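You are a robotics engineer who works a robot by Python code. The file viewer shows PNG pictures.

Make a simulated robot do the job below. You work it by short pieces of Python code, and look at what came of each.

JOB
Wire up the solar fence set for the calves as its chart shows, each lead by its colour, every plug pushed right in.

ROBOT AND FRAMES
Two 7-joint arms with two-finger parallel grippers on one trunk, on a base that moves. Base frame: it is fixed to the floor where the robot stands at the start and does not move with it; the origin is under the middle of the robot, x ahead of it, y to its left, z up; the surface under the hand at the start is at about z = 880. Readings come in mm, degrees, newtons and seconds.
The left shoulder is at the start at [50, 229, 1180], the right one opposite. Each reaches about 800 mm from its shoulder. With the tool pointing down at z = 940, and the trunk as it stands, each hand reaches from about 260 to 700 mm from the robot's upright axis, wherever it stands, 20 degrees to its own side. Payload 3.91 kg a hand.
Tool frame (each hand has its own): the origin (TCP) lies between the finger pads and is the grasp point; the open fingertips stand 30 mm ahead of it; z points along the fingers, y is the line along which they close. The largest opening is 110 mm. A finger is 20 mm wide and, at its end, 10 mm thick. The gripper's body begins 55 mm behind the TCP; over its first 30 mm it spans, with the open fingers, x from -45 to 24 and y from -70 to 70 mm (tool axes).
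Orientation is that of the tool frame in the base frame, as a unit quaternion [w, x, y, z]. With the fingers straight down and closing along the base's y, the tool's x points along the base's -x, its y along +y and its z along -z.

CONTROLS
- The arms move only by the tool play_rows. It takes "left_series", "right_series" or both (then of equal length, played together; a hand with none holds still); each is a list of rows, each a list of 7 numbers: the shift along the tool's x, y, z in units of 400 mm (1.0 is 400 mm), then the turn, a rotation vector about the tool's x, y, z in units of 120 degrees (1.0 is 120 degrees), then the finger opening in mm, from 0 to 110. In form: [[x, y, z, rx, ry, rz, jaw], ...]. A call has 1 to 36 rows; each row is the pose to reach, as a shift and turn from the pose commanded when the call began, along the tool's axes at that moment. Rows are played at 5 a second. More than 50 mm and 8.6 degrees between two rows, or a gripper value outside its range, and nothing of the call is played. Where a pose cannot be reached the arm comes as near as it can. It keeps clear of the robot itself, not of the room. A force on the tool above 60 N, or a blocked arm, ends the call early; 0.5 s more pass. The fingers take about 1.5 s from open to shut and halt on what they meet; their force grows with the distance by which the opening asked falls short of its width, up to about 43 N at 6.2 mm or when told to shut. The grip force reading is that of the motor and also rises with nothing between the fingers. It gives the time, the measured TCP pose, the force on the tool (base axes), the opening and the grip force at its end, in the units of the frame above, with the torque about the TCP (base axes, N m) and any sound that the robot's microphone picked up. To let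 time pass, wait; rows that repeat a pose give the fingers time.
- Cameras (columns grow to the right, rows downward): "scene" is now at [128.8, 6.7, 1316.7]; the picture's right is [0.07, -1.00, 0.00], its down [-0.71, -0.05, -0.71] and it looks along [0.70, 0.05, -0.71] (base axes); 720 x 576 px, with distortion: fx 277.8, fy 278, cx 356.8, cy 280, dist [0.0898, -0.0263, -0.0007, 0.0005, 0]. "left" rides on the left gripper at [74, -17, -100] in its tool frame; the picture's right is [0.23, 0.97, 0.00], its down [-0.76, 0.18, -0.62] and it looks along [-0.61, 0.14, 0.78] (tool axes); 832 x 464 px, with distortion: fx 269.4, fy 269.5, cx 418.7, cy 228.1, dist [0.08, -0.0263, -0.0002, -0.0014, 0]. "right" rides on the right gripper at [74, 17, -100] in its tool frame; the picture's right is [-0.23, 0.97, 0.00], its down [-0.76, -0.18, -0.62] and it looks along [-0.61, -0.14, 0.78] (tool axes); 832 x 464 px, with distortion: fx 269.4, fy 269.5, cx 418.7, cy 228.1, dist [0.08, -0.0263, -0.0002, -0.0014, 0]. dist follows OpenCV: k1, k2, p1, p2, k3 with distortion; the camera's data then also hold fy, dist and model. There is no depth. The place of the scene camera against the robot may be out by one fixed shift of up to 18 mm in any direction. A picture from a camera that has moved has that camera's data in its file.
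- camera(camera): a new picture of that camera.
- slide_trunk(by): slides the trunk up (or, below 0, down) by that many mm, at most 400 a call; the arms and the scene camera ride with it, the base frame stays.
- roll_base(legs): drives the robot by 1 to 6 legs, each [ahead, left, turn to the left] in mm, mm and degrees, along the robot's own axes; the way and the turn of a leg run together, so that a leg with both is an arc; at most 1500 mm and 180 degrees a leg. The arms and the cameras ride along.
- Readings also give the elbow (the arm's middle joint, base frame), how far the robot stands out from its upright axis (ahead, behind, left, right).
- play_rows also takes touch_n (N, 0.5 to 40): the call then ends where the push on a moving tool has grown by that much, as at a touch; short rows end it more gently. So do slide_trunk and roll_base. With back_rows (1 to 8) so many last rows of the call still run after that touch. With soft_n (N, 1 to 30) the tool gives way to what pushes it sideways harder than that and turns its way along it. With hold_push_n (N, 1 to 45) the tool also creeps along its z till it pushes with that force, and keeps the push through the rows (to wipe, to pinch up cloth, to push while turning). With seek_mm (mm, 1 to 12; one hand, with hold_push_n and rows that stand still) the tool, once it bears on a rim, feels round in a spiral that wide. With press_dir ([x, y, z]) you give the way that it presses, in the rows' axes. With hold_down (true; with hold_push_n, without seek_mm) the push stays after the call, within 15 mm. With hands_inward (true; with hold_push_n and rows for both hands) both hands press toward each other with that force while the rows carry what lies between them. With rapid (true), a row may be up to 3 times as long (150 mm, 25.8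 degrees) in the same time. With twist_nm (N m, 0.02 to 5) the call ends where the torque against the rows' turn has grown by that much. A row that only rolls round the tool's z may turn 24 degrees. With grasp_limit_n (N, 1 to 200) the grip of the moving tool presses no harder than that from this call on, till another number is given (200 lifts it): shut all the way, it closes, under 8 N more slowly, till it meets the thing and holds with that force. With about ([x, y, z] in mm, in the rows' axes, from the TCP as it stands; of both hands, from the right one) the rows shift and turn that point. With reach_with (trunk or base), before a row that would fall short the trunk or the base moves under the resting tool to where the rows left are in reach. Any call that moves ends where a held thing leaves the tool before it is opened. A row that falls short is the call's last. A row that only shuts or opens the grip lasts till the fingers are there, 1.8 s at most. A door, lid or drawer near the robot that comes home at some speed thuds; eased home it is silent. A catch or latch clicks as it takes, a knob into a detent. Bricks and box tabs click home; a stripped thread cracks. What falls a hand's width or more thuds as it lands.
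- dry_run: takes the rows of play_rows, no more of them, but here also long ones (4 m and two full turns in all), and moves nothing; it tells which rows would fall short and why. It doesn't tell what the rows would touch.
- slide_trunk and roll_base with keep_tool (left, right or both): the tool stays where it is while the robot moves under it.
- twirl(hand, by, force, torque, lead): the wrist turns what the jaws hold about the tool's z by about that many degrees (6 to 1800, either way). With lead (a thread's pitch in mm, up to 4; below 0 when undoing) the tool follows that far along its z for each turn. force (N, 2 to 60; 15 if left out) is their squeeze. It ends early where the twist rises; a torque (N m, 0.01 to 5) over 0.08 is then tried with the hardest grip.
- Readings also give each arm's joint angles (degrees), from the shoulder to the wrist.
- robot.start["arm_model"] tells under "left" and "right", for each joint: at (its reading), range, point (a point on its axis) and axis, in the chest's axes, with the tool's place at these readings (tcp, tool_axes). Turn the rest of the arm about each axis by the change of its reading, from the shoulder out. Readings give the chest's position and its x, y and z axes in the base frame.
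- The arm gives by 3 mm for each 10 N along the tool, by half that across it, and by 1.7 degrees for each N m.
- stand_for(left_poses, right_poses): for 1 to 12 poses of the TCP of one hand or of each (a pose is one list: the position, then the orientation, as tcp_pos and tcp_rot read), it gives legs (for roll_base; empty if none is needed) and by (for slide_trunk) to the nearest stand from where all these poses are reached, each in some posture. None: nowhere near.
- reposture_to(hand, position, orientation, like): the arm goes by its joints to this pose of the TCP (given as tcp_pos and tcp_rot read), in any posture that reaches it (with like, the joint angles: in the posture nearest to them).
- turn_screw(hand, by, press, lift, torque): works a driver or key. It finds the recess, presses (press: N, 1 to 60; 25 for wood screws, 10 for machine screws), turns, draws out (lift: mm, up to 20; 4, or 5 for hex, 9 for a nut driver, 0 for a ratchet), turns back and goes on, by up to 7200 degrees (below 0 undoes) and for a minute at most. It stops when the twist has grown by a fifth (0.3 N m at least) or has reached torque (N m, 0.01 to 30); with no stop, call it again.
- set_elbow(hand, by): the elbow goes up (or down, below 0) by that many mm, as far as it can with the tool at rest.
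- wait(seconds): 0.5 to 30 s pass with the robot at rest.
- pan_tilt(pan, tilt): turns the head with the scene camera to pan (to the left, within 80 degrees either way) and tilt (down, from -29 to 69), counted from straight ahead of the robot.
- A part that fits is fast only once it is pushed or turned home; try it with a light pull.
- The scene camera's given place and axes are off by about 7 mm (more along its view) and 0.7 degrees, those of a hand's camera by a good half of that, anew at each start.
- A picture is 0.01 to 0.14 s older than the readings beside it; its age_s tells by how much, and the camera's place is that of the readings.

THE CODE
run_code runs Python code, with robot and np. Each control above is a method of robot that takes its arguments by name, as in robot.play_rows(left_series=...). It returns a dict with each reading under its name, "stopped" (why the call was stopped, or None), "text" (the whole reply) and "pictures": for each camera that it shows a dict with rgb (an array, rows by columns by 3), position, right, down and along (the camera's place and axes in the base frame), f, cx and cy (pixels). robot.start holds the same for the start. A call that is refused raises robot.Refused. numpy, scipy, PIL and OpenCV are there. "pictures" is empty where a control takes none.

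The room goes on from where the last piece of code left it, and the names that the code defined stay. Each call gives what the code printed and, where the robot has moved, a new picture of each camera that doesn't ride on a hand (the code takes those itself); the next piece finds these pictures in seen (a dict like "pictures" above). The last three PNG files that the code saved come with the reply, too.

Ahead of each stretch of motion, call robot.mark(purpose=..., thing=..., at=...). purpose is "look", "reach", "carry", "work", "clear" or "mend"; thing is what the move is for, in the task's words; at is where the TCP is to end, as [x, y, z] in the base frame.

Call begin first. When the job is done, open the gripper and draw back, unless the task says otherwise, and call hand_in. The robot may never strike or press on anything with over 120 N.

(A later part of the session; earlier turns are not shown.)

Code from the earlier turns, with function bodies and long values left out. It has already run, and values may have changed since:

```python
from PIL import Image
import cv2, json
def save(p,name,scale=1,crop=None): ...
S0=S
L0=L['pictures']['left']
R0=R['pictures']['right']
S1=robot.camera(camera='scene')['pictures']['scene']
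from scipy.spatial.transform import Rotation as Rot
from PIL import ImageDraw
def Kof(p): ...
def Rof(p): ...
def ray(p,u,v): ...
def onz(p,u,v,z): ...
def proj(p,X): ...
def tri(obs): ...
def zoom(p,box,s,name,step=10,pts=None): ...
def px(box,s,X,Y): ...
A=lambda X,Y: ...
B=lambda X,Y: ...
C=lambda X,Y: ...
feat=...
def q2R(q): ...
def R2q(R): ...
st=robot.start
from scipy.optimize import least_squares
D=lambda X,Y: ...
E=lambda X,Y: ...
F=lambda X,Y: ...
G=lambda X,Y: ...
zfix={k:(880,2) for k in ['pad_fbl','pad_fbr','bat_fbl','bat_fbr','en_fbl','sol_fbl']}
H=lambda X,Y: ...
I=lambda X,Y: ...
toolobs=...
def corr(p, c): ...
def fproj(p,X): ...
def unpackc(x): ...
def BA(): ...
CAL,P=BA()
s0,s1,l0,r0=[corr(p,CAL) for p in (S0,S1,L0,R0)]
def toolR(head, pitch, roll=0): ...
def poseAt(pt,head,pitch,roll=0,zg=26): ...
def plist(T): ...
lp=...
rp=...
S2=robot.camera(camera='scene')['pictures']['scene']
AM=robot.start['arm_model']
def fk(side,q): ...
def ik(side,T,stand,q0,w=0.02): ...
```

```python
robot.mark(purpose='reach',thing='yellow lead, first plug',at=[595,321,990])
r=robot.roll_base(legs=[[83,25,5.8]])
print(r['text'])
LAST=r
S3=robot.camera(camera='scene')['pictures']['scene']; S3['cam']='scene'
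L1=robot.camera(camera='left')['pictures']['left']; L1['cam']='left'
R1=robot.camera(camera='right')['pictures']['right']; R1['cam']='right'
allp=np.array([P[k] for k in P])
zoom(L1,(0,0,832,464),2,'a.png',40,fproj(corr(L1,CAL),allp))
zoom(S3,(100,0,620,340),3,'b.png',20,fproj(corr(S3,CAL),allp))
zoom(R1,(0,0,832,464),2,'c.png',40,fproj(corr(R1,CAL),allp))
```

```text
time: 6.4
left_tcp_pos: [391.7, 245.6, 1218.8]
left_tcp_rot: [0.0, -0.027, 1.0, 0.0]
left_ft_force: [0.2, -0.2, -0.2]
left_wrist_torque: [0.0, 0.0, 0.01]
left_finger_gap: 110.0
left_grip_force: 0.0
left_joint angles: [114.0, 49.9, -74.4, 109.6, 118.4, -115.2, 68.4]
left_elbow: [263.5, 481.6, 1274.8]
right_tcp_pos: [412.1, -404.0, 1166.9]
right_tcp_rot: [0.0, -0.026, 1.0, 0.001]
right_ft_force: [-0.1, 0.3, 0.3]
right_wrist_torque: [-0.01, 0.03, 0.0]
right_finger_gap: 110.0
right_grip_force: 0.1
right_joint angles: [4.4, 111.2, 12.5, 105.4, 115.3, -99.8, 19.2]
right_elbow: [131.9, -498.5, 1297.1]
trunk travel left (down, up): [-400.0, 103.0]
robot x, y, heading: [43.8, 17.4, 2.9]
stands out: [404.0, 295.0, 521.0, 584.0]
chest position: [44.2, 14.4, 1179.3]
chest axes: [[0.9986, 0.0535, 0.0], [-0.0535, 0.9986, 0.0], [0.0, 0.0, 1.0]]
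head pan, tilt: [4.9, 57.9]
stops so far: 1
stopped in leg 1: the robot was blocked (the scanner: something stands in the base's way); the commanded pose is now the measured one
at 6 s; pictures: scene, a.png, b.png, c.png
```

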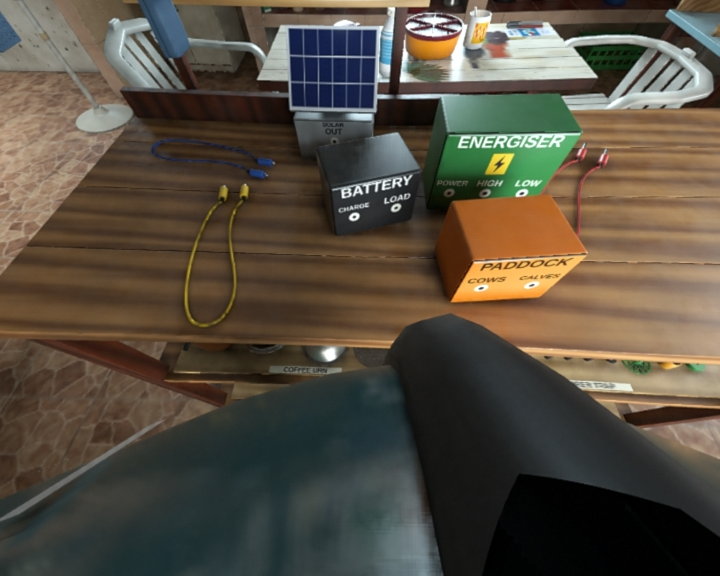

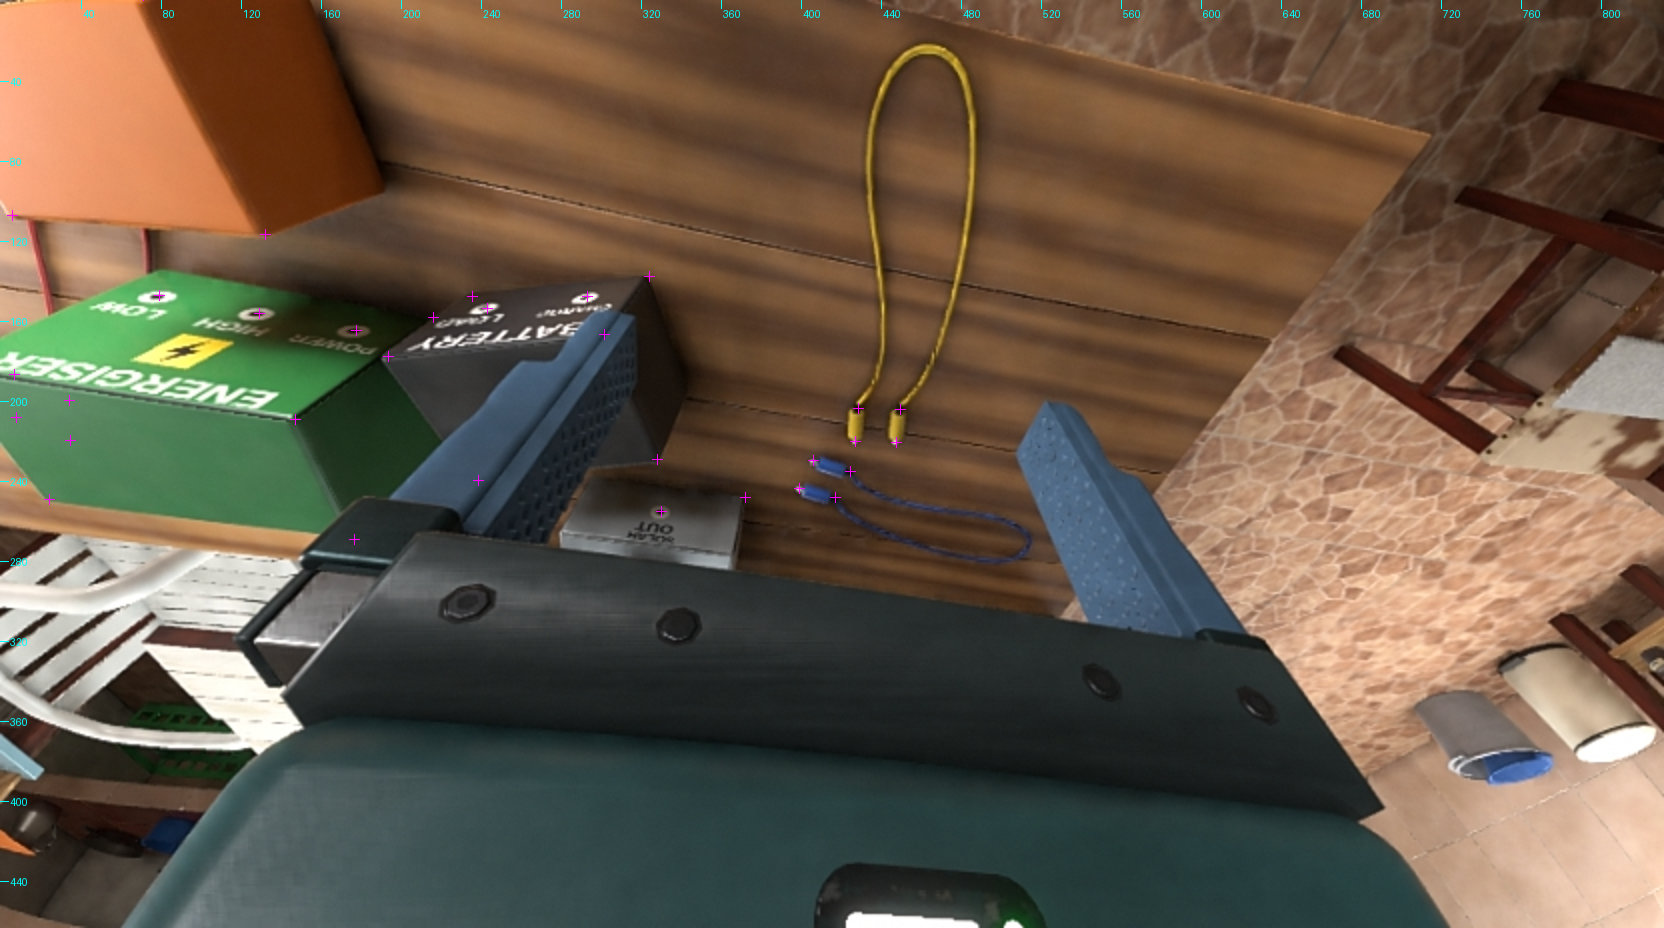

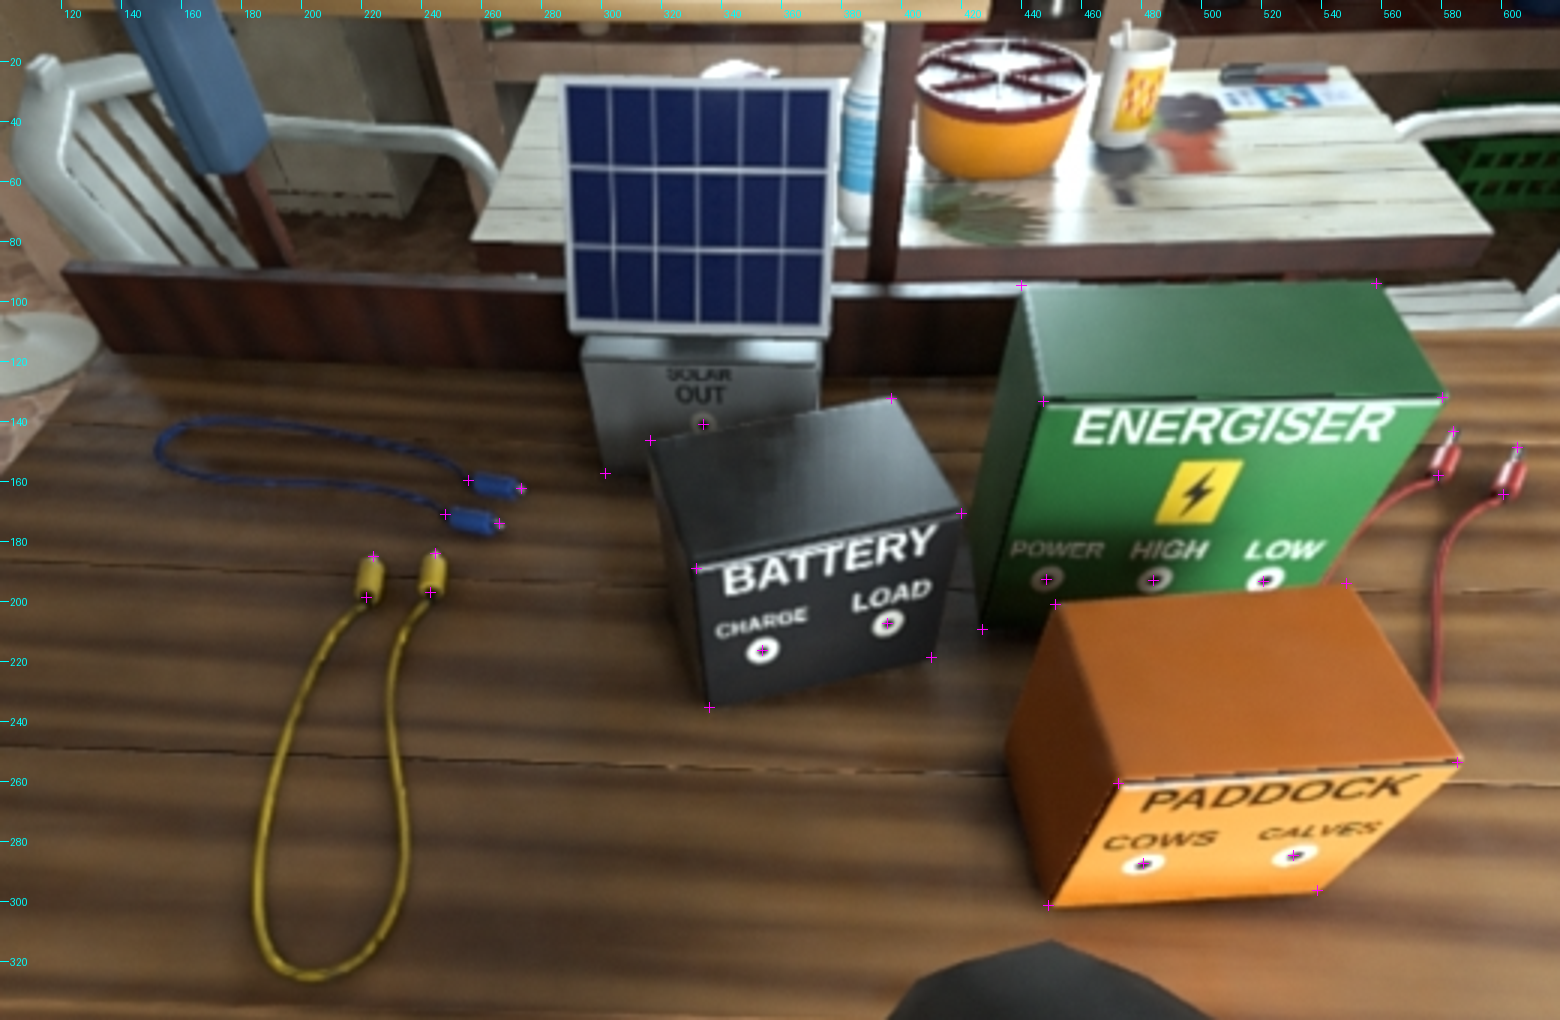

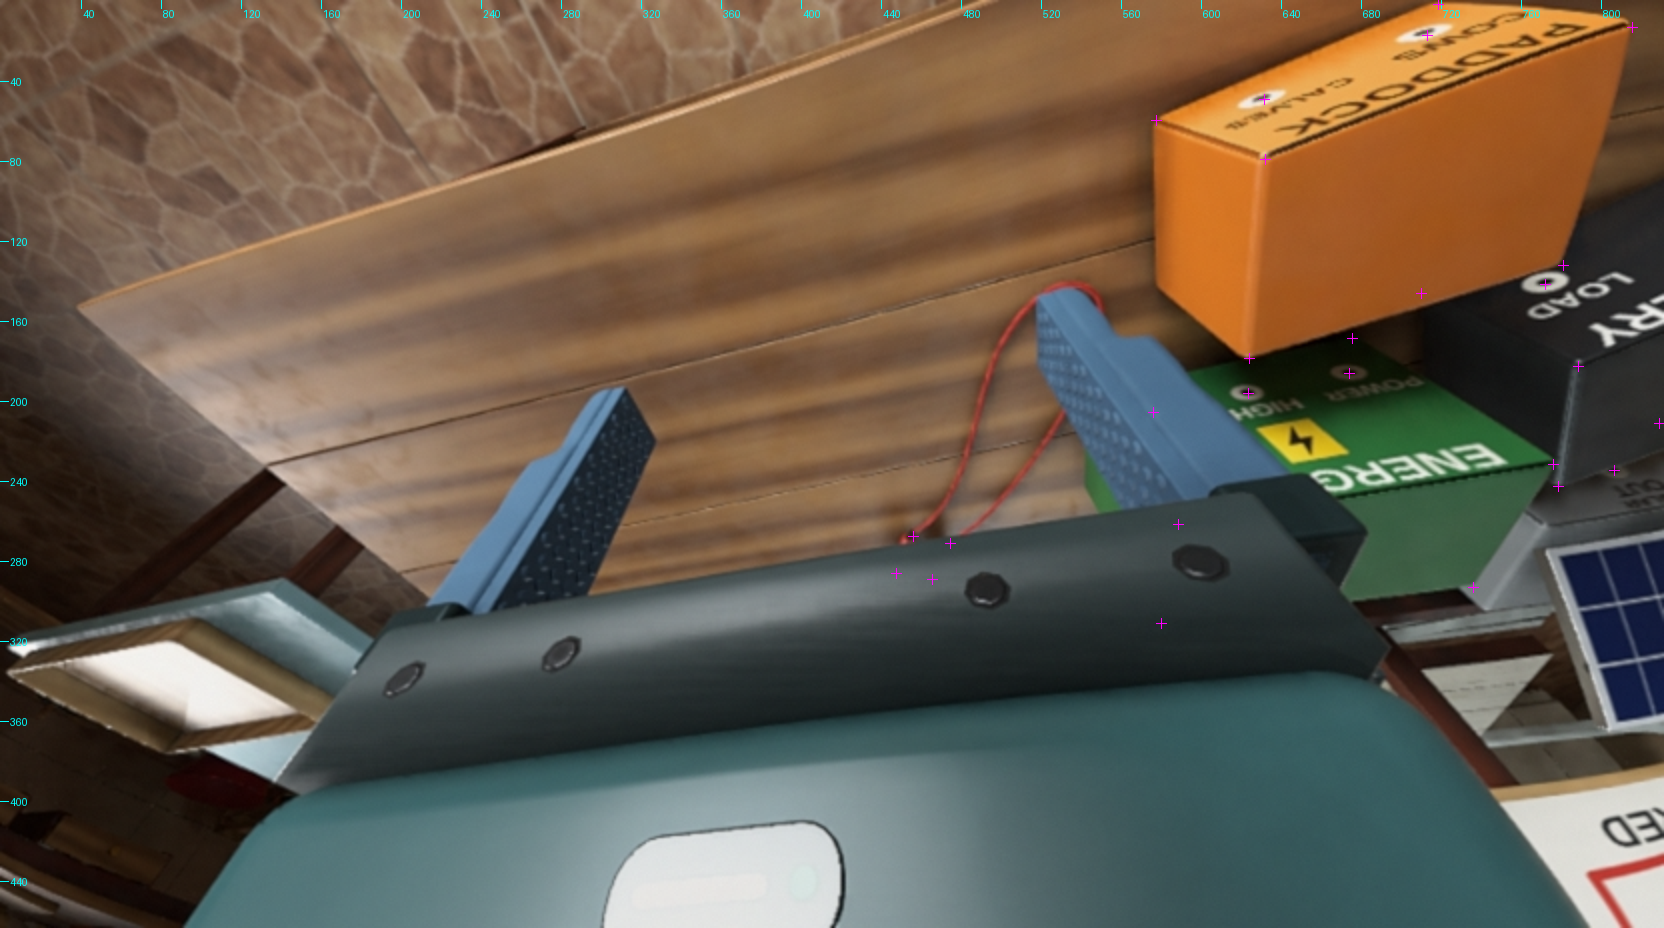

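```python
from scipy.spatial.transform import Slerp
def pose(r,side): return np.array(r[side+'_tcp_pos'],float),q2R(r[side+'_tcp_rot'])
def camT(p,side):
    # tool pose from the camera's given place (nominal mount)
    s=-1 if side=='left' else 1
    Rm=MOUNT[side]; R=Rof(p)@Rm.T; u,_,vt=np.linalg.svd(R); R=u@vt
    return np.array(p['position'])-R@np.array([74,17*s,-100.]),R
Ml=np.array([[0.2277,-0.762,-0.6062],[0.9738,0.1779,0.142],[-0.0004,-0.6226,0.7825]])
Ml=Rot.from_matrix(Ml).as_matrix()
MOUNT={'left':Ml,'right':np.diag([1,-1,1])@Ml@np.diag([-1,1,1])}
def fkT(r,side):
    a,b,_,_=fk(side,r[side+'_joint angles']); Rb=np.array(r['chest axes']).T; return np.array(r['chest position'])+Rb@a,Rb@b
for p,rr,sd in((L0,st,'left'),(L1,r,'left'),(R0,st,'right'),(R1,r,'right')):
    print(sd,camT(p,sd)[0],pose(rr,sd)[0],fkT(rr,sd)[0],np.degrees(Rot.from_matrix(camT(p,sd)[1].T@pose(rr,sd)[1]).as_rotvec()))
def torows(T0,poses,jaws):
    return [[float(a) for a in list(T0[1].T@(p-T0[0])/400)+list(np.degrees(Rot.from_matrix(T0[1].T@R).as_rotvec())/120)+[j]] for (p,R),j in zip(poses,jaws)]
def spline(Ts,vmax=38,wmax=7,blend=30,nmin=3,ease=True):
    # polyline through poses with rounded corners, eased in time; returns list of poses (without the first)
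    ps=np.array([T[0] for T in Ts]); Rs=Rot.from_matrix([T[1] for T in Ts])
    seg=[max(np.linalg.norm(ps[i+1]-ps[i]),np.degrees((Rs[i].inv()*Rs[i+1]).magnitude())*vmax/wmax,1e-3) for i in range(len(Ts)-1)]
    s=np.r_[0,np.cumsum(seg)]; sl=Slerp(s,Rs)
    def at(u): u=np.clip(u,0,s[-1]); return np.stack([np.interp(u,s,ps[:,k]) for k in range(3)],-1),sl(u)
    def sm(u):
        b=min(blend,u,s[-1]-u); uu=u+np.linspace(-b,b,21); p,R=at(uu); return p.mean(0),R.mean().as_matrix()
    Ltot=s[-1]
    if ease:
        n=max(nmin,int(np.ceil(Ltot/vmax))+2); v=np.ones(n)
        ramp=[.35,.72] if n>=5 else ([.5] if n>=3 else [])
        for i,a in enumerate(ramp): v[i]=a; v[-1-i]=a
    else:
        n=max(nmin,int(np.ceil(Ltot/vmax))); v=np.ones(n)
    u=np.cumsum(v)/v.sum()*Ltot
    return [sm(min(x,Ltot)) for x in u]
JAW={'left':110,'right':110}
CMD={s:pose(LAST,s) for s in('left','right')}
def short(r,side):
    print('t',r['time'],'stopped:',r['stopped'],'| pos',r[side+'_tcp_pos'],'F',r[side+'_ft_force'],'T',r[side+'_wrist_torque'],'gap',r[side+'_finger_gap'],'grip',r[side+'_grip_force'],'q',r[side+'_joint angles'],'elbow',r[side+'_elbow'],'chest',r['chest position'])
    known=('time','left_','right_','trunk','robot x','stands out','chest','head pan')
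    for l in r['text'].split('\n'):
        if not l.startswith(known) or 'mean' in l: print('   ',l)
def mk(side,Ts,jaw=None,jfrac=(0,.8),hold=0,**k):
    ps=spline([CMD[side]]+list(Ts),**k); ps+= [ps[-1]]*hold; n=len(ps); j0=JAW[side]; j1=j0 if jaw is None else jaw
    js=[float(j0+(j1-j0)*np.clip(((i+1)/n-jfrac[0])/max(jfrac[1]-jfrac[0],1e-6),0,1)) for i in range(n)]
    return ps,js
def dry(side,ps,js):
    print(len(ps),'rows;',robot.dry_run(**{side+'_series':torows(CMD[side],ps,js)})['text'])
def play(side,ps,js,**k):
    global LAST
    r=robot.play_rows(**{side+'_series':torows(CMD[side],ps,js)},**k); LAST=r; JAW[side]=js[-1]
    if r['stopped'] or 'hold_push_n' in k or 'soft_n' in k or 'is now the measured' in r['text']: CMD[side]=pose(r,side)
    else: CMD[side]=ps[-1]
    short(r,side); m=pose(r,side)
    print('    err to aim',m[0]-ps[-1][0],np.degrees(Rot.from_matrix(m[1]@ps[-1][1].T).as_rotvec()))
    return r
PICS={}
def snap(cam,name=None):
    p=robot.camera(camera=cam)['pictures'][cam]; p['cam']=cam
    if name: PICS[name]=p
    return p
CMD['left']=camT(L1,'left'); CMD['right']=camT(R1,'right')
Th=poseAt((597,321.6,888+60),13.5,14)
ps,js=mk('left',[Th],jaw=33)
dry('left',ps,js)
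```

```text
left [ 359.4  211.4 1219.5] [ 359.2  211.5 1217.3] [ 359.9  211.3 1219.3] [-0. -0. -0.]
left [ 393.3  244.2 1219.4] [ 391.7  245.6 1218.8] [ 390.9  244.9 1217.8] [-0.1 -0.  -0. ]
right [ 344.7 -436.8 1167. ] [ 344.5 -438.  1167.2] [ 345.8 -437.3 1167.6] [ 0.2  0.1 -0. ]
right [ 412.1 -404.  1166.1] [ 412.1 -404.  1166.9] [ 411.5 -403.6 1166.1] [-0.   0.1  0.1]
11 rows; every row is in reach
at 6 s; pictures: scene
```

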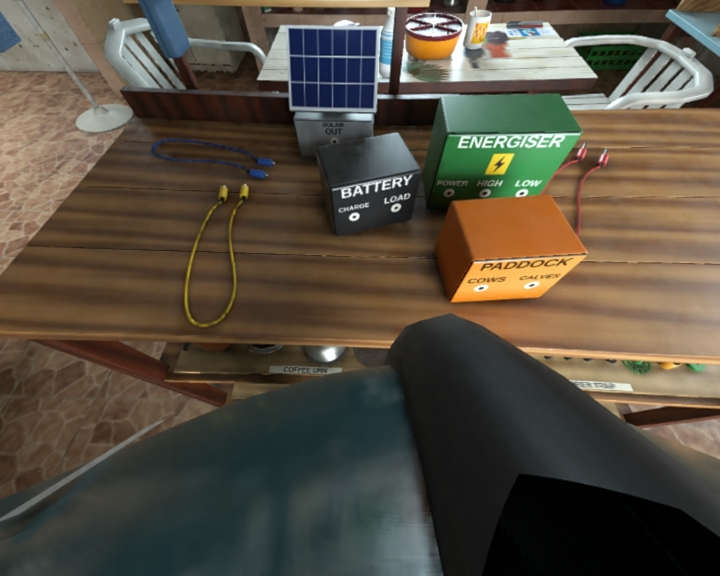

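```python
robot.mark(purpose='reach',thing='yellow lead, first plug',at=[float(a) for a in Th[0]])
r=play('left',ps,js)
L2=snap('left'); S4=snap('scene')
print(camT(L2,'left')[0]-Th[0])
zoom(L2,(0,0,832,464),2,'a.png',40,fproj(corr(L2,CAL),allp))
zoom(L2,(340,120,520,280),8,'b.png',10)
zoom(S4,(80,0,360,240),5,'c.png',20)
```

```text
t 9.0 stopped: None | pos [588.9, 321.6, 970.6] F [-0.1, 0.4, -0.9] T [-0.05, -0.03, -0.02] gap 32.5 grip 0.0 q [91.4, 47.8, -96.9, 88.0, 79.9, -75.6, 52.5] elbow [294.7, 474.9, 1185.1] chest [43.9, 13.9, 1182.6]
    left joints allow a turn about the tool's z of: [220.0, -120.0]
    stops so far: 1
    err to aim [-2.   1.5 -2.6] [0.3 0.  0.1]
[-0.9  2.5 -1.6]
at 9 s; pictures: scene, a.png, b.png, c.png
```

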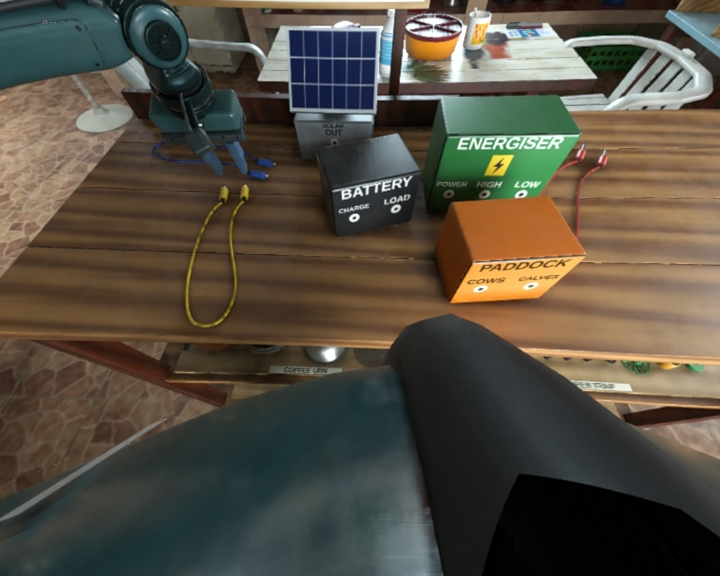

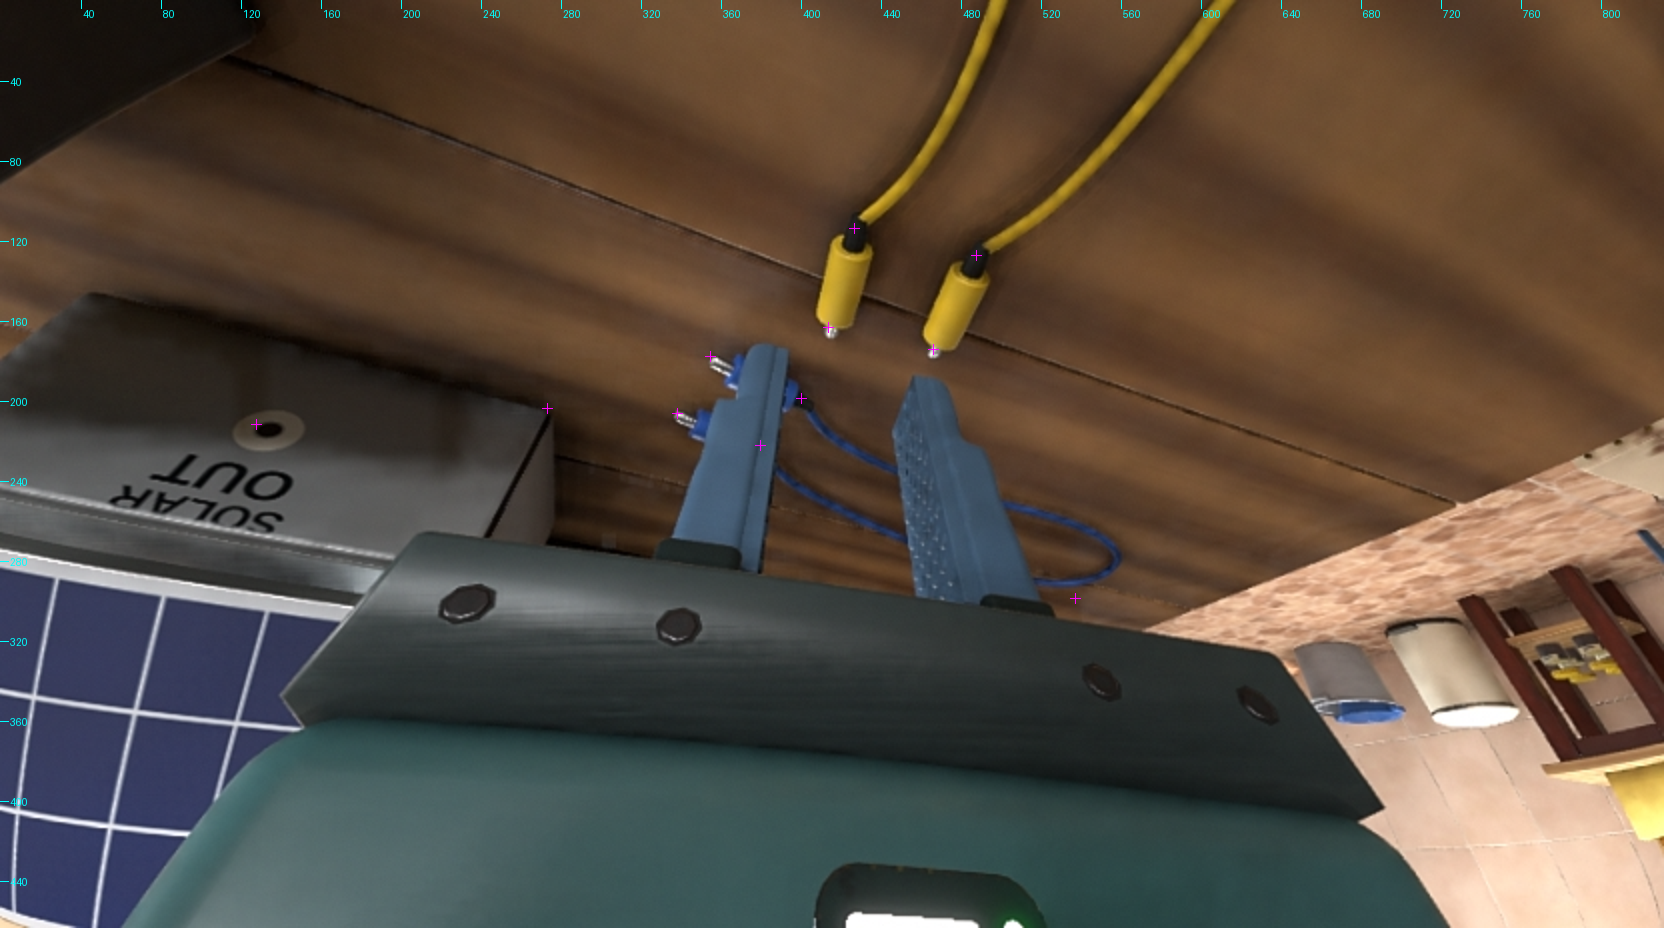

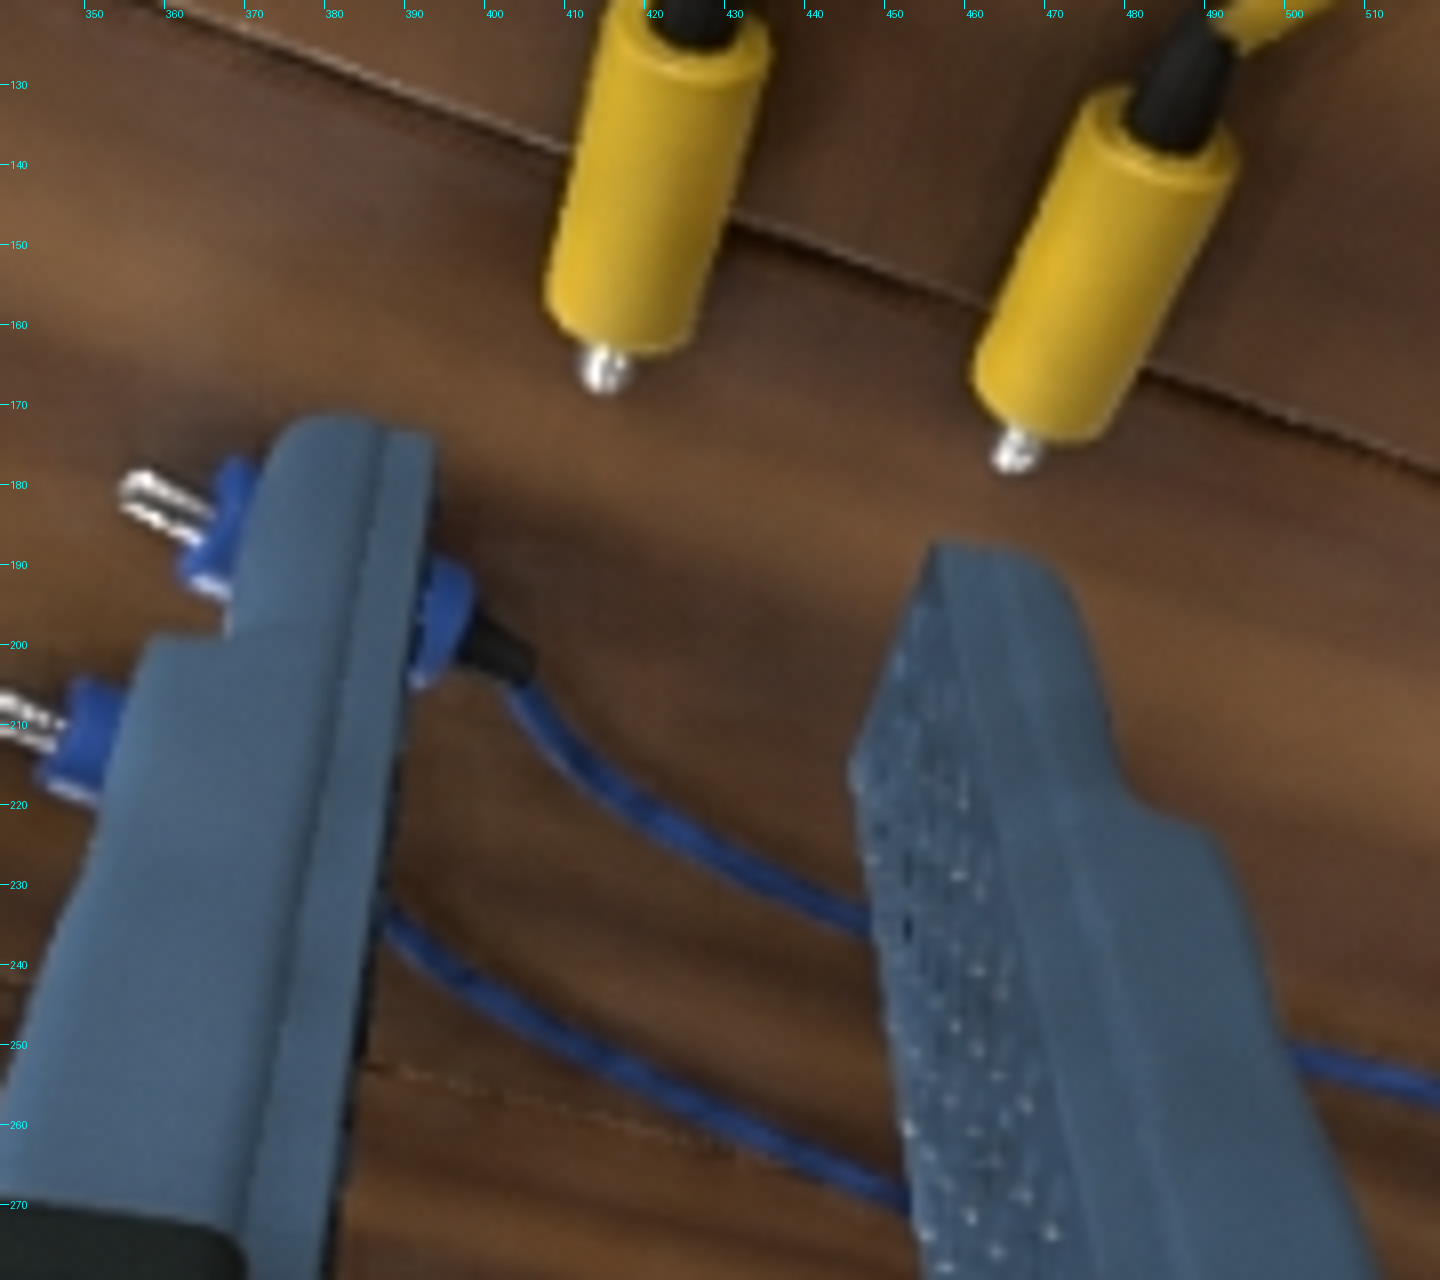

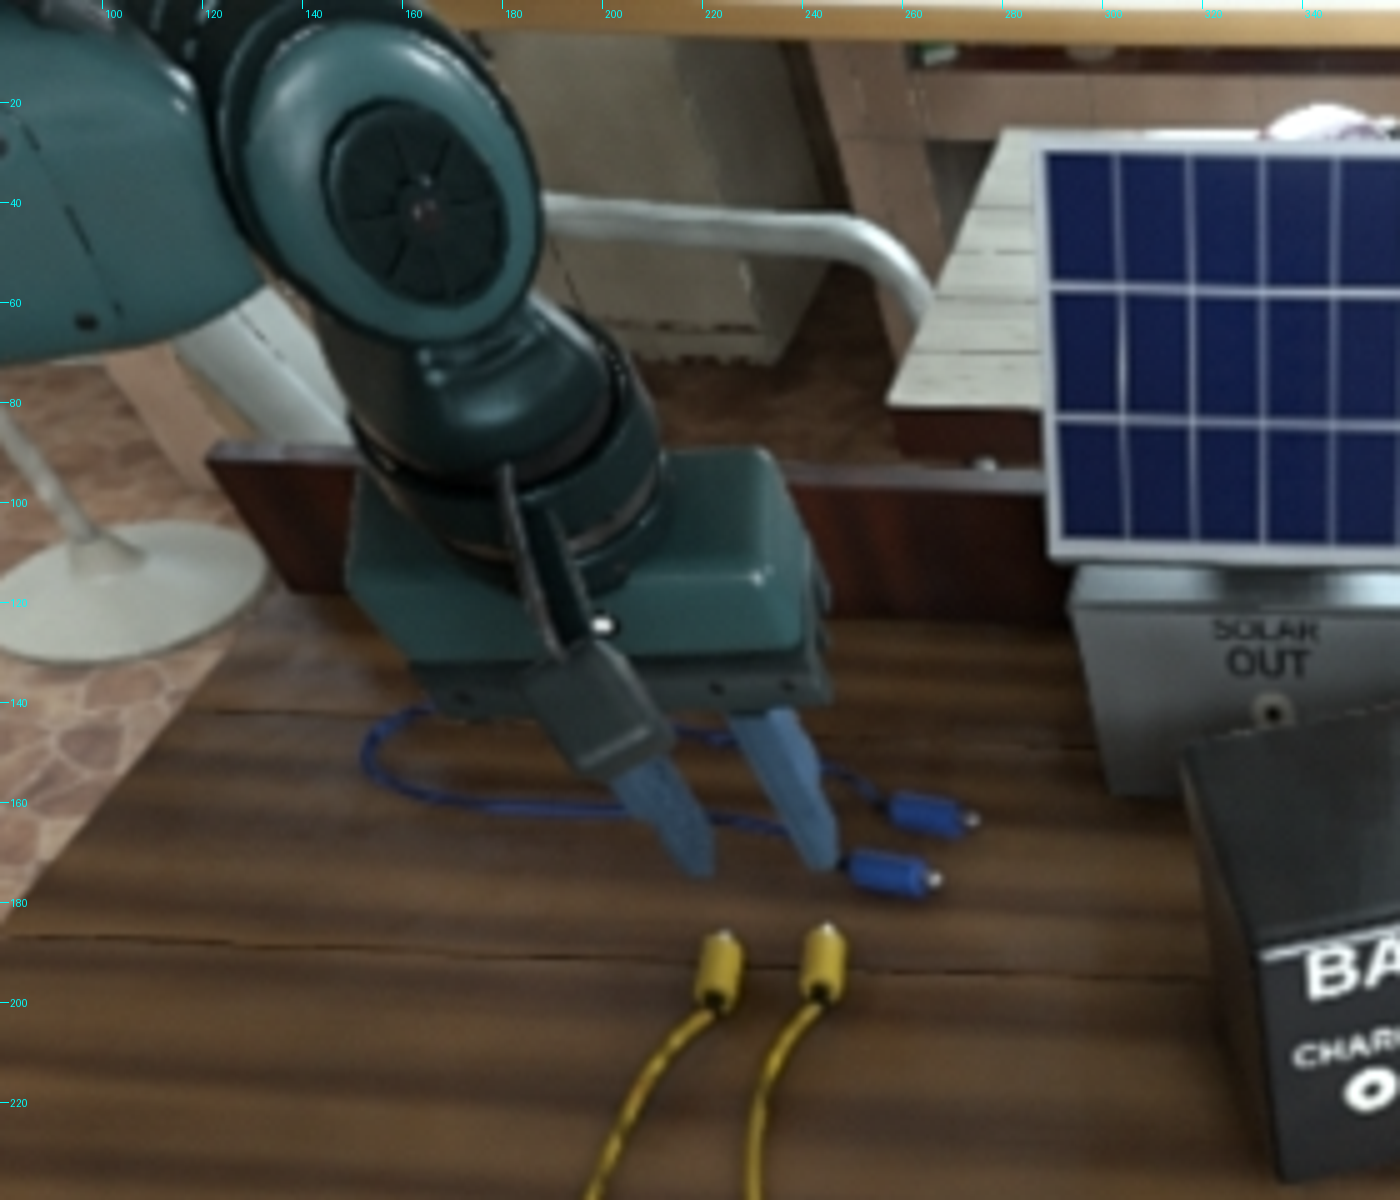

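```python
from scipy import ndimage as ndi
def hole(p,u,v,rad=4):
    g=p['rgb'].astype(float).mean(2); s=8; R_=int(rad*2.5)+2
    x0,y0=int(round(u))-R_,int(round(v))-R_
    w=cv2.resize(g[y0:y0+2*R_+1,x0:x0+2*R_+1],None,fx=s,fy=s,interpolation=cv2.INTER_CUBIC)
    yy,xx=np.mgrid[:w.shape[0],:w.shape[1]]; X=x0+(xx+.5)/s-.5; Y=y0+(yy+.5)/s-.5
    m=(X-u)**2+(Y-v)**2<(rad*.6)**2
    i=np.argmin(np.where(m,w,999)); lo=w.flat[i]; hi=np.percentile(w[(X-X.flat[i])**2+(Y-Y.flat[i])**2<(rad*1.3)**2],85)
    lab,_=ndi.label(w<(lo+hi)/2); b=lab==lab.flat[i]; wt=np.where(b,(lo+hi)/2-w,0)**.5
    return float((X*wt).sum()/wt.sum()),float((Y*wt).sum()/wt.sum())
J=lambda X,Y:(L2,)+px((340,120),8,X,Y)
J2=lambda X,Y:(L2,)+px((0,0),2,X,Y)
feat['OUT'].append((L2,)+hole(L2,134,214.3,8)); print(feat['OUT'][-1][1:])
for p,ks in ((L1,['OUT','CHARGE','LOAD','POWER','HIGH','LOW']),(S3,['CHARGE','LOAD','POWER','HIGH','LOW','COWS','CALVES']),(S4,['OUT','CHARGE','LOAD','POWER','HIGH','LOW','COWS','CALVES']),(R1,['COWS','CALVES','LOAD','POWER','HIGH']),(S2,['CHARGE','LOAD','POWER','COWS','CALVES'])):
    for k in ks:
        uv=fproj(corr(p,CAL),P[k])[0]; h=hole(p,*uv,3)
        print(p['cam'],k,np.array(h)-uv)
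        if np.linalg.norm(np.array(h)-uv)<2.5: feat[k].append((p,)+h)
feat['sol_fbl'].append(J2(552,409))
feat['y1t'].append(J(606,368)); feat['y2t'].append(J(1017,450)); feat['b1t'].append(J(140,487))
feat['sol_fbr']=[J2(92,293),(L1,)+px((0,0),2,594,478)]; zfix['sol_fbr']=(880,4)
for k in ['y1t','y2t','b1t']: zfix[k]=(888,6)
K=lambda X,Y:px((340,120),8,X,Y)
T2=camT(L2,'left')
toolobs+= [(L2,T2,np.array([10,-16.25,30]),*K(435,433)),(L2,T2,np.array([10,16.25,30]),*K(932,541)),(L2,T2,np.array([-10,16.25,30]),*K(847,770))]
CAL,P=BA(); print(CAL)
```

```text
(134.03652937910263, 214.50425904215584)
left OUT [-0.8  0.3]
left CHARGE [-1.1  0.6]
left LOAD [-0.2 -0.3]
left POWER [-1.5  0.3]
left HIGH [-1.2  0.4]
left LOW [-1.5  0.6]
scene CHARGE [0.2 0.3]
scene LOAD [ 0.5 -0. ]
scene POWER [0.2 0.2]
scene HIGH [-0.  0.]
scene LOW [ 0.6 -0.1]
scene COWS [0.2 0.6]
scene CALVES [0.8 0.3]
scene OUT [0.2 0.5]
scene CHARGE [0.2 0.3]
scene LOAD [0.5 0. ]
scene POWER [0.3 0.2]
scene HIGH [0. 0.]
scene LOW [ 0.6 -0.1]
scene COWS [0.2 0.6]
scene CALVES [0.7 0.3]
right COWS [-1.5 -1.6]
right CALVES [-1.3 -1.1]
right LOAD [ 0.  -1.1]
right POWER [-0.3 -0.8]
right HIGH [-0.2 -0.8]
scene CHARGE [0.2 0.3]
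scene LOAD [ 0.3 -0. ]
scene POWER [0.1 0.2]
scene COWS [0.  0.3]
scene CALVES [0.3 0.2]
OUT [735.7 158.3 922.7] [0.3 0.3 0.2 0.3 1.  0.4]
CHARGE [523.3  87.9 924.5] [0.1 0.3 0.2 0.9 0.1 0.2 0.2]
POWER [601.5 -74.9 922.7] [0.3 0.4 0.6 0.1 0.9 0.1 0.1 0.5 0.1]
HIGH [ 606.1 -136.8  922.9] [0.1 0.4 0.4 0.2 0.7 0.2 0.2 0.7]
LOW [ 610.9 -199.   922.9] [0.2 0.9 0.1 0.6 0.2 0.1]
COWS [ 404.4 -111.4  922.6] [0.1 0.3 1.  0.2 0.2 1.1 0.1]
CALVES [ 417.5 -180.6  923. ] [0.3 0.7 0.1 0.1 0.9 0.1]
pad_ftl [400.4 -78.5 988. ] [0.4 0.6 0.3 0.1]
pad_ftr [ 426.7 -211.8  986.8] [0.6 0.5 0.3 0.5]
pad_fbl [399.2 -77.8 882.3] [1.1 0.2 0.6]
pad_fbr [ 425.5 -212.7  881.1] [0.3 0.5 0.7]
pad_btl [504.  -57.6 989.1] [0.1 0.4 0.2 0.4]
pad_btr [ 530.3 -191.2  988.4] [0.4 0.4 0.5 0.7]
en_ftl [ 602.6  -44.2 1028.2] [0.5 0.3 0.5]
en_ftr [ 617.1 -229.2 1027.3] [0.2 0.4 0.4]
en_btr [ 722.3 -221.7 1027.8] [0.4 0.4 0.2]
en_btl [ 709.6  -35.1 1029.4] [0.5 0.3 0.8]
bat_ftl [513.6 119.7 986.8] [0.4 0.4 0.1]
bat_fbl [514.2 121.  881. ] [0.5 0.5 0.3]
bat_ftr [570.7 -12.3 987.1] [0.8 0.2 0.4]
bat_btl [606.8 161.2 992. ] [0.3 0.  0.3]
bat_btr [670.2  29.9 987.3] [0.3 0.1 0.2]
sol_fbl [732.6 236.8 879.6] [0.6 0.6 0.5 0.6]
LOAD [554.4  18.1 922.5] [0.1 0.2 0.4 0.3 0.3 0.4 0.2]
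bat_fbr [573.1 -13.4 880.1] [0.3 0.2]
en_fbl [601.9 -45.7 880. ] [0.1 0.1]
y1t [622.6 329.4 886. ] [0.2 0.5 0.2]
y1b [583.8 319.  887.3] [0.3 0.2]
y2t [611.2 367.9 887.9] [0.4 0.2 0.2]
y2b [573.3 357.9 887.8] [0.1 0.1]
b1t [658.5 294.6 886.3] [0.3 0.2 0.1]
b1b [661.3 334.1 887.8] [0.2 0.1]
b2t [698.3 289.4 887.1] [0.4 0.3]
b2b [700.5 329.7 888. ] [0.1 0.1]
r1t [ 824.7 -376.2  887.9] [0.1 0.1]
r1b [ 770.9 -352.8  888.2] [0.4 0.3]
r2t [ 807.5 -412.9  888. ] [0.1 0.1]
r2b [ 753.4 -388.6  887.8] [0.3 0.2]
sol_fbr [746.7  79.6 880.3] [0.2 0.6]
tool left [ 1.3 -0.8]
tool left [0.8 2.7]
tool left [-1.1 -1.1]
tool left [-1.5  0.3]
tool right [-1.6 -0.7]
tool right [0.  1.1]
tool right [ 0. -1.]
tool right [ 0.2 -0.3]
tool scene [-1.1 -0.1]
tool scene [ 0.1 -0.5]
tool scene [ 0.7 -1.7]
tool scene [-1.8  0.4]
tool scene [-1.   0.7]
tool scene [0.8 0. ]
tool left [1.7 0.7]
tool left [-1.1 -0.6]
tool left [-1.   0.1]
{'scene': (array([ 3. , -0.9, 21.5]), array([ 0.2, -0. ,  0.9])), 'left': (array([-2.5, -3.9, -0.8]), array([-0. ,  0.2,  0.3])), 'right': (array([2.6, 0.1, 1.9]), array([-0.3, -0.3,  0.4])), 'shift': array([ 8.2,  9. , -5.3])}
at 9 s; pictures: none, as the robot has not moved
```

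```python
from scipy.spatial import ConvexHull
def colmask(p,col):
    a=p['rgb'].astype(float); r_,g,b=a[...,0],a[...,1],a[...,2]; s=r_+g+b+20
    if col=='yellow': return ((g-b)/s-0.21)/0.1
    if col=='blue': return ((b-r_)/s-0.24)/0.1
    if col=='red': return ((r_-g)/s-0.24)/0.1
def circ(c,ax,r,n=32):
    u=np.cross(ax,[0.01,0.02,1]); u/=np.linalg.norm(u); v=np.cross(ax,u); t=np.linspace(0,2*np.pi,n,endpoint=False)
    return c+r*(np.outer(np.cos(t),u)+np.outer(np.sin(t),v))
def hull2d(p,c0,c1,r):
    ax=(c1-c0)/np.linalg.norm(c1-c0); uv=fproj(p,np.r_[circ(c0,ax,r),circ(c1,ax,r)]); return ConvexHull(uv),uv
def contour(p,col,u,v,s=4,open_=0):
    m=cv2.resize(colmask(p,col),None,fx=s,fy=s,interpolation=cv2.INTER_CUBIC)>0
    if open_: m=cv2.morphologyEx(m.astype(np.uint8),cv2.MORPH_OPEN,cv2.getStructuringElement(cv2.MORPH_ELLIPSE,(open_*s,open_*s)))>0
    lab,_=ndi.label(m); b=(lab==lab[int(v*s),int(u*s)]).astype(np.uint8)
    c=max(cv2.findContours(b,cv2.RETR_EXTERNAL,cv2.CHAIN_APPROX_NONE)[0],key=len)[:,0,:]
    return (c+.5)/s-.5
def axof(h,el=0): h=np.radians(h); el=np.radians(el); return np.array([np.cos(h)*np.cos(el),np.sin(h)*np.cos(el),np.sin(el)])
def drawplug(p,front,ax,box,s,name,extra=None,Lb=None,rb=None):
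    Lb=Lb or LB; rb=rb or RB
    im=Image.fromarray(p['rgb']).crop(box); im=im.resize((im.width*s,im.height*s),Image.BICUBIC); d=ImageDraw.Draw(im)
    fr=np.atleast_2d(front); axs=np.atleast_2d(ax)
    for f,a in zip(fr,axs):
      for c0,c1,r_ in((f-a*Lb,f,rb),(f,f+a*LP,RP)):
        h,uv=hull2d(p,c0,c1,r_); q=(uv[h.vertices]-box[:2]+.5)*s; d.line([tuple(x) for x in np.r_[q,q[:1]]],fill='cyan')
    if extra is not None:
        for pts in extra:
            q=(fproj(p,pts)-box[:2]+.5)*s; d.line([tuple(x) for x in np.r_[q,q[:1]]],fill='magenta')
    for x in range((box[0]//10+1)*10,box[2],10): X=(x-box[0]+.5)*s; d.line([(X,0),(X,8)],fill='cyan'); d.text((X+2,8),str(x),fill='cyan')
    for y in range((box[1]//10+1)*10,box[3],10): Y=(y-box[1]+.5)*s; d.line([(0,Y),(8,Y)],fill='cyan'); d.text((10,Y-5),str(y),fill='cyan')
    im.save(name)
def fitlying(p,c,x0,free=True,zt=880):
    def res(x):
        Lb,rb=(x[3],x[4]) if free else (LB,RB)
        f=np.array([x[0],x[1],zt+rb]); h,uv=hull2d(p,f-axof(x[2])*Lb,f,rb)
        return (c@h.equations[:,:2].T+h.equations[:,2]).max(1)
    s=least_squares(res,x0 if free else x0[:3],loss='cauchy',f_scale=.4); return s.x,np.median(abs(s.fun))
l2=corr(L2,CAL); LB,RB,LP,RP=30,7.5,12,2.5
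out=[]
for (u,v),x0 in (((420,145),[614,327,14,30,7.5]),((475,157),[604,366,14,30,7.5])):
    x,e=fitlying(l2,contour(L2,'yellow',u,v),x0); print(np.round(x,2).tolist(),e); out.append(x)
drawplug(l2,[[x[0],x[1],880+x[4]] for x in out],[axof(x[2]) for x in out],(380,90,520,200),10,'a.png',Lb=out[0][3],rb=out[0][4])
```

```text
[612.24, 326.02, 12.42, 25.0, 7.55] 0.40068845447083845
[603.36, 364.74, 13.4, 93.03, 7.01] 0.30703397082578476
at 9 s; pictures: a.png
```

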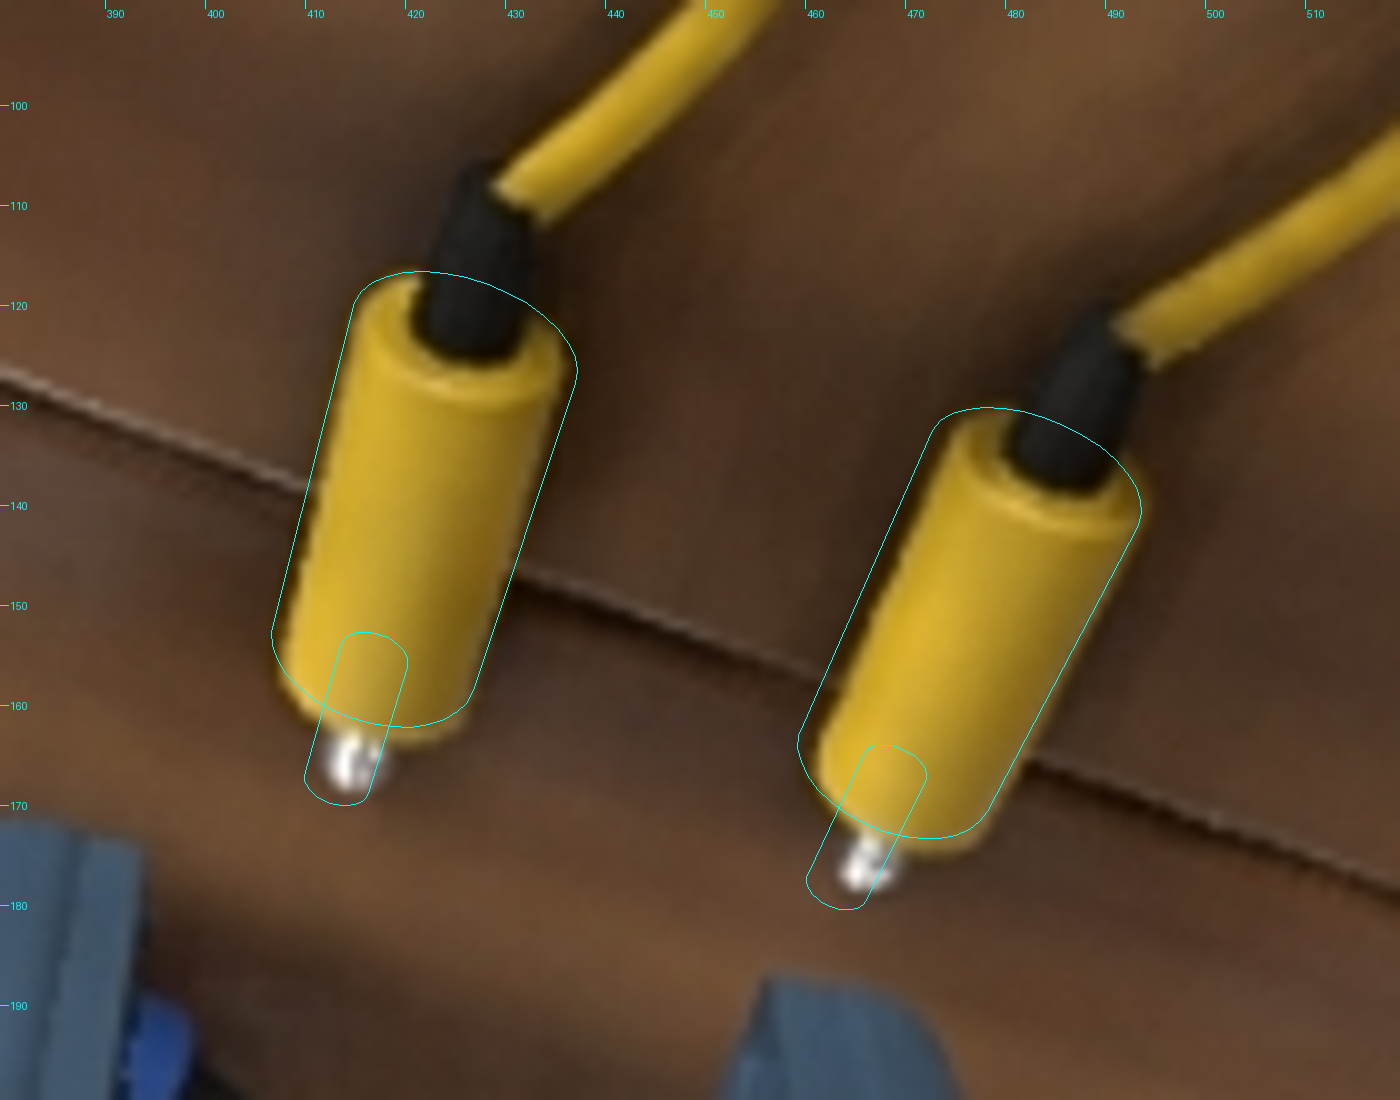

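```python
def colmask(p,col):
    a=p['rgb'].astype(float); r_,g,b=a[...,0],a[...,1],a[...,2]
    if col=='yellow': return np.minimum(g-b-58,(g-0.68*r_)*4)
    if col=='blue': return np.minimum(b-r_-25,(b-1.35*g)*2)
    if col=='red': return r_-g-60
out=[]
for (u,v),x0 in (((420,145),[614,327,14,26,7.]),((475,157),[604,366,14,26,7.])):
    x,e=fitlying(l2,contour(L2,'yellow',u,v),x0); print(np.round(x,2).tolist(),e); out.append(x)
LP=10
drawplug(l2,[[x[0],x[1],880+x[4]] for x in out],[axof(x[2]) for x in out],(380,90,520,200),10,'a.png',Lb=out[0][3],rb=out[0][4])
```

```text
[614.72, 326.58, 13.45, 26.77, 6.58] 0.18061404175676898
[604.69, 365.82, 13.68, 25.55, 6.59] 0.13843633967817937
at 9 s; pictures: a.png
```

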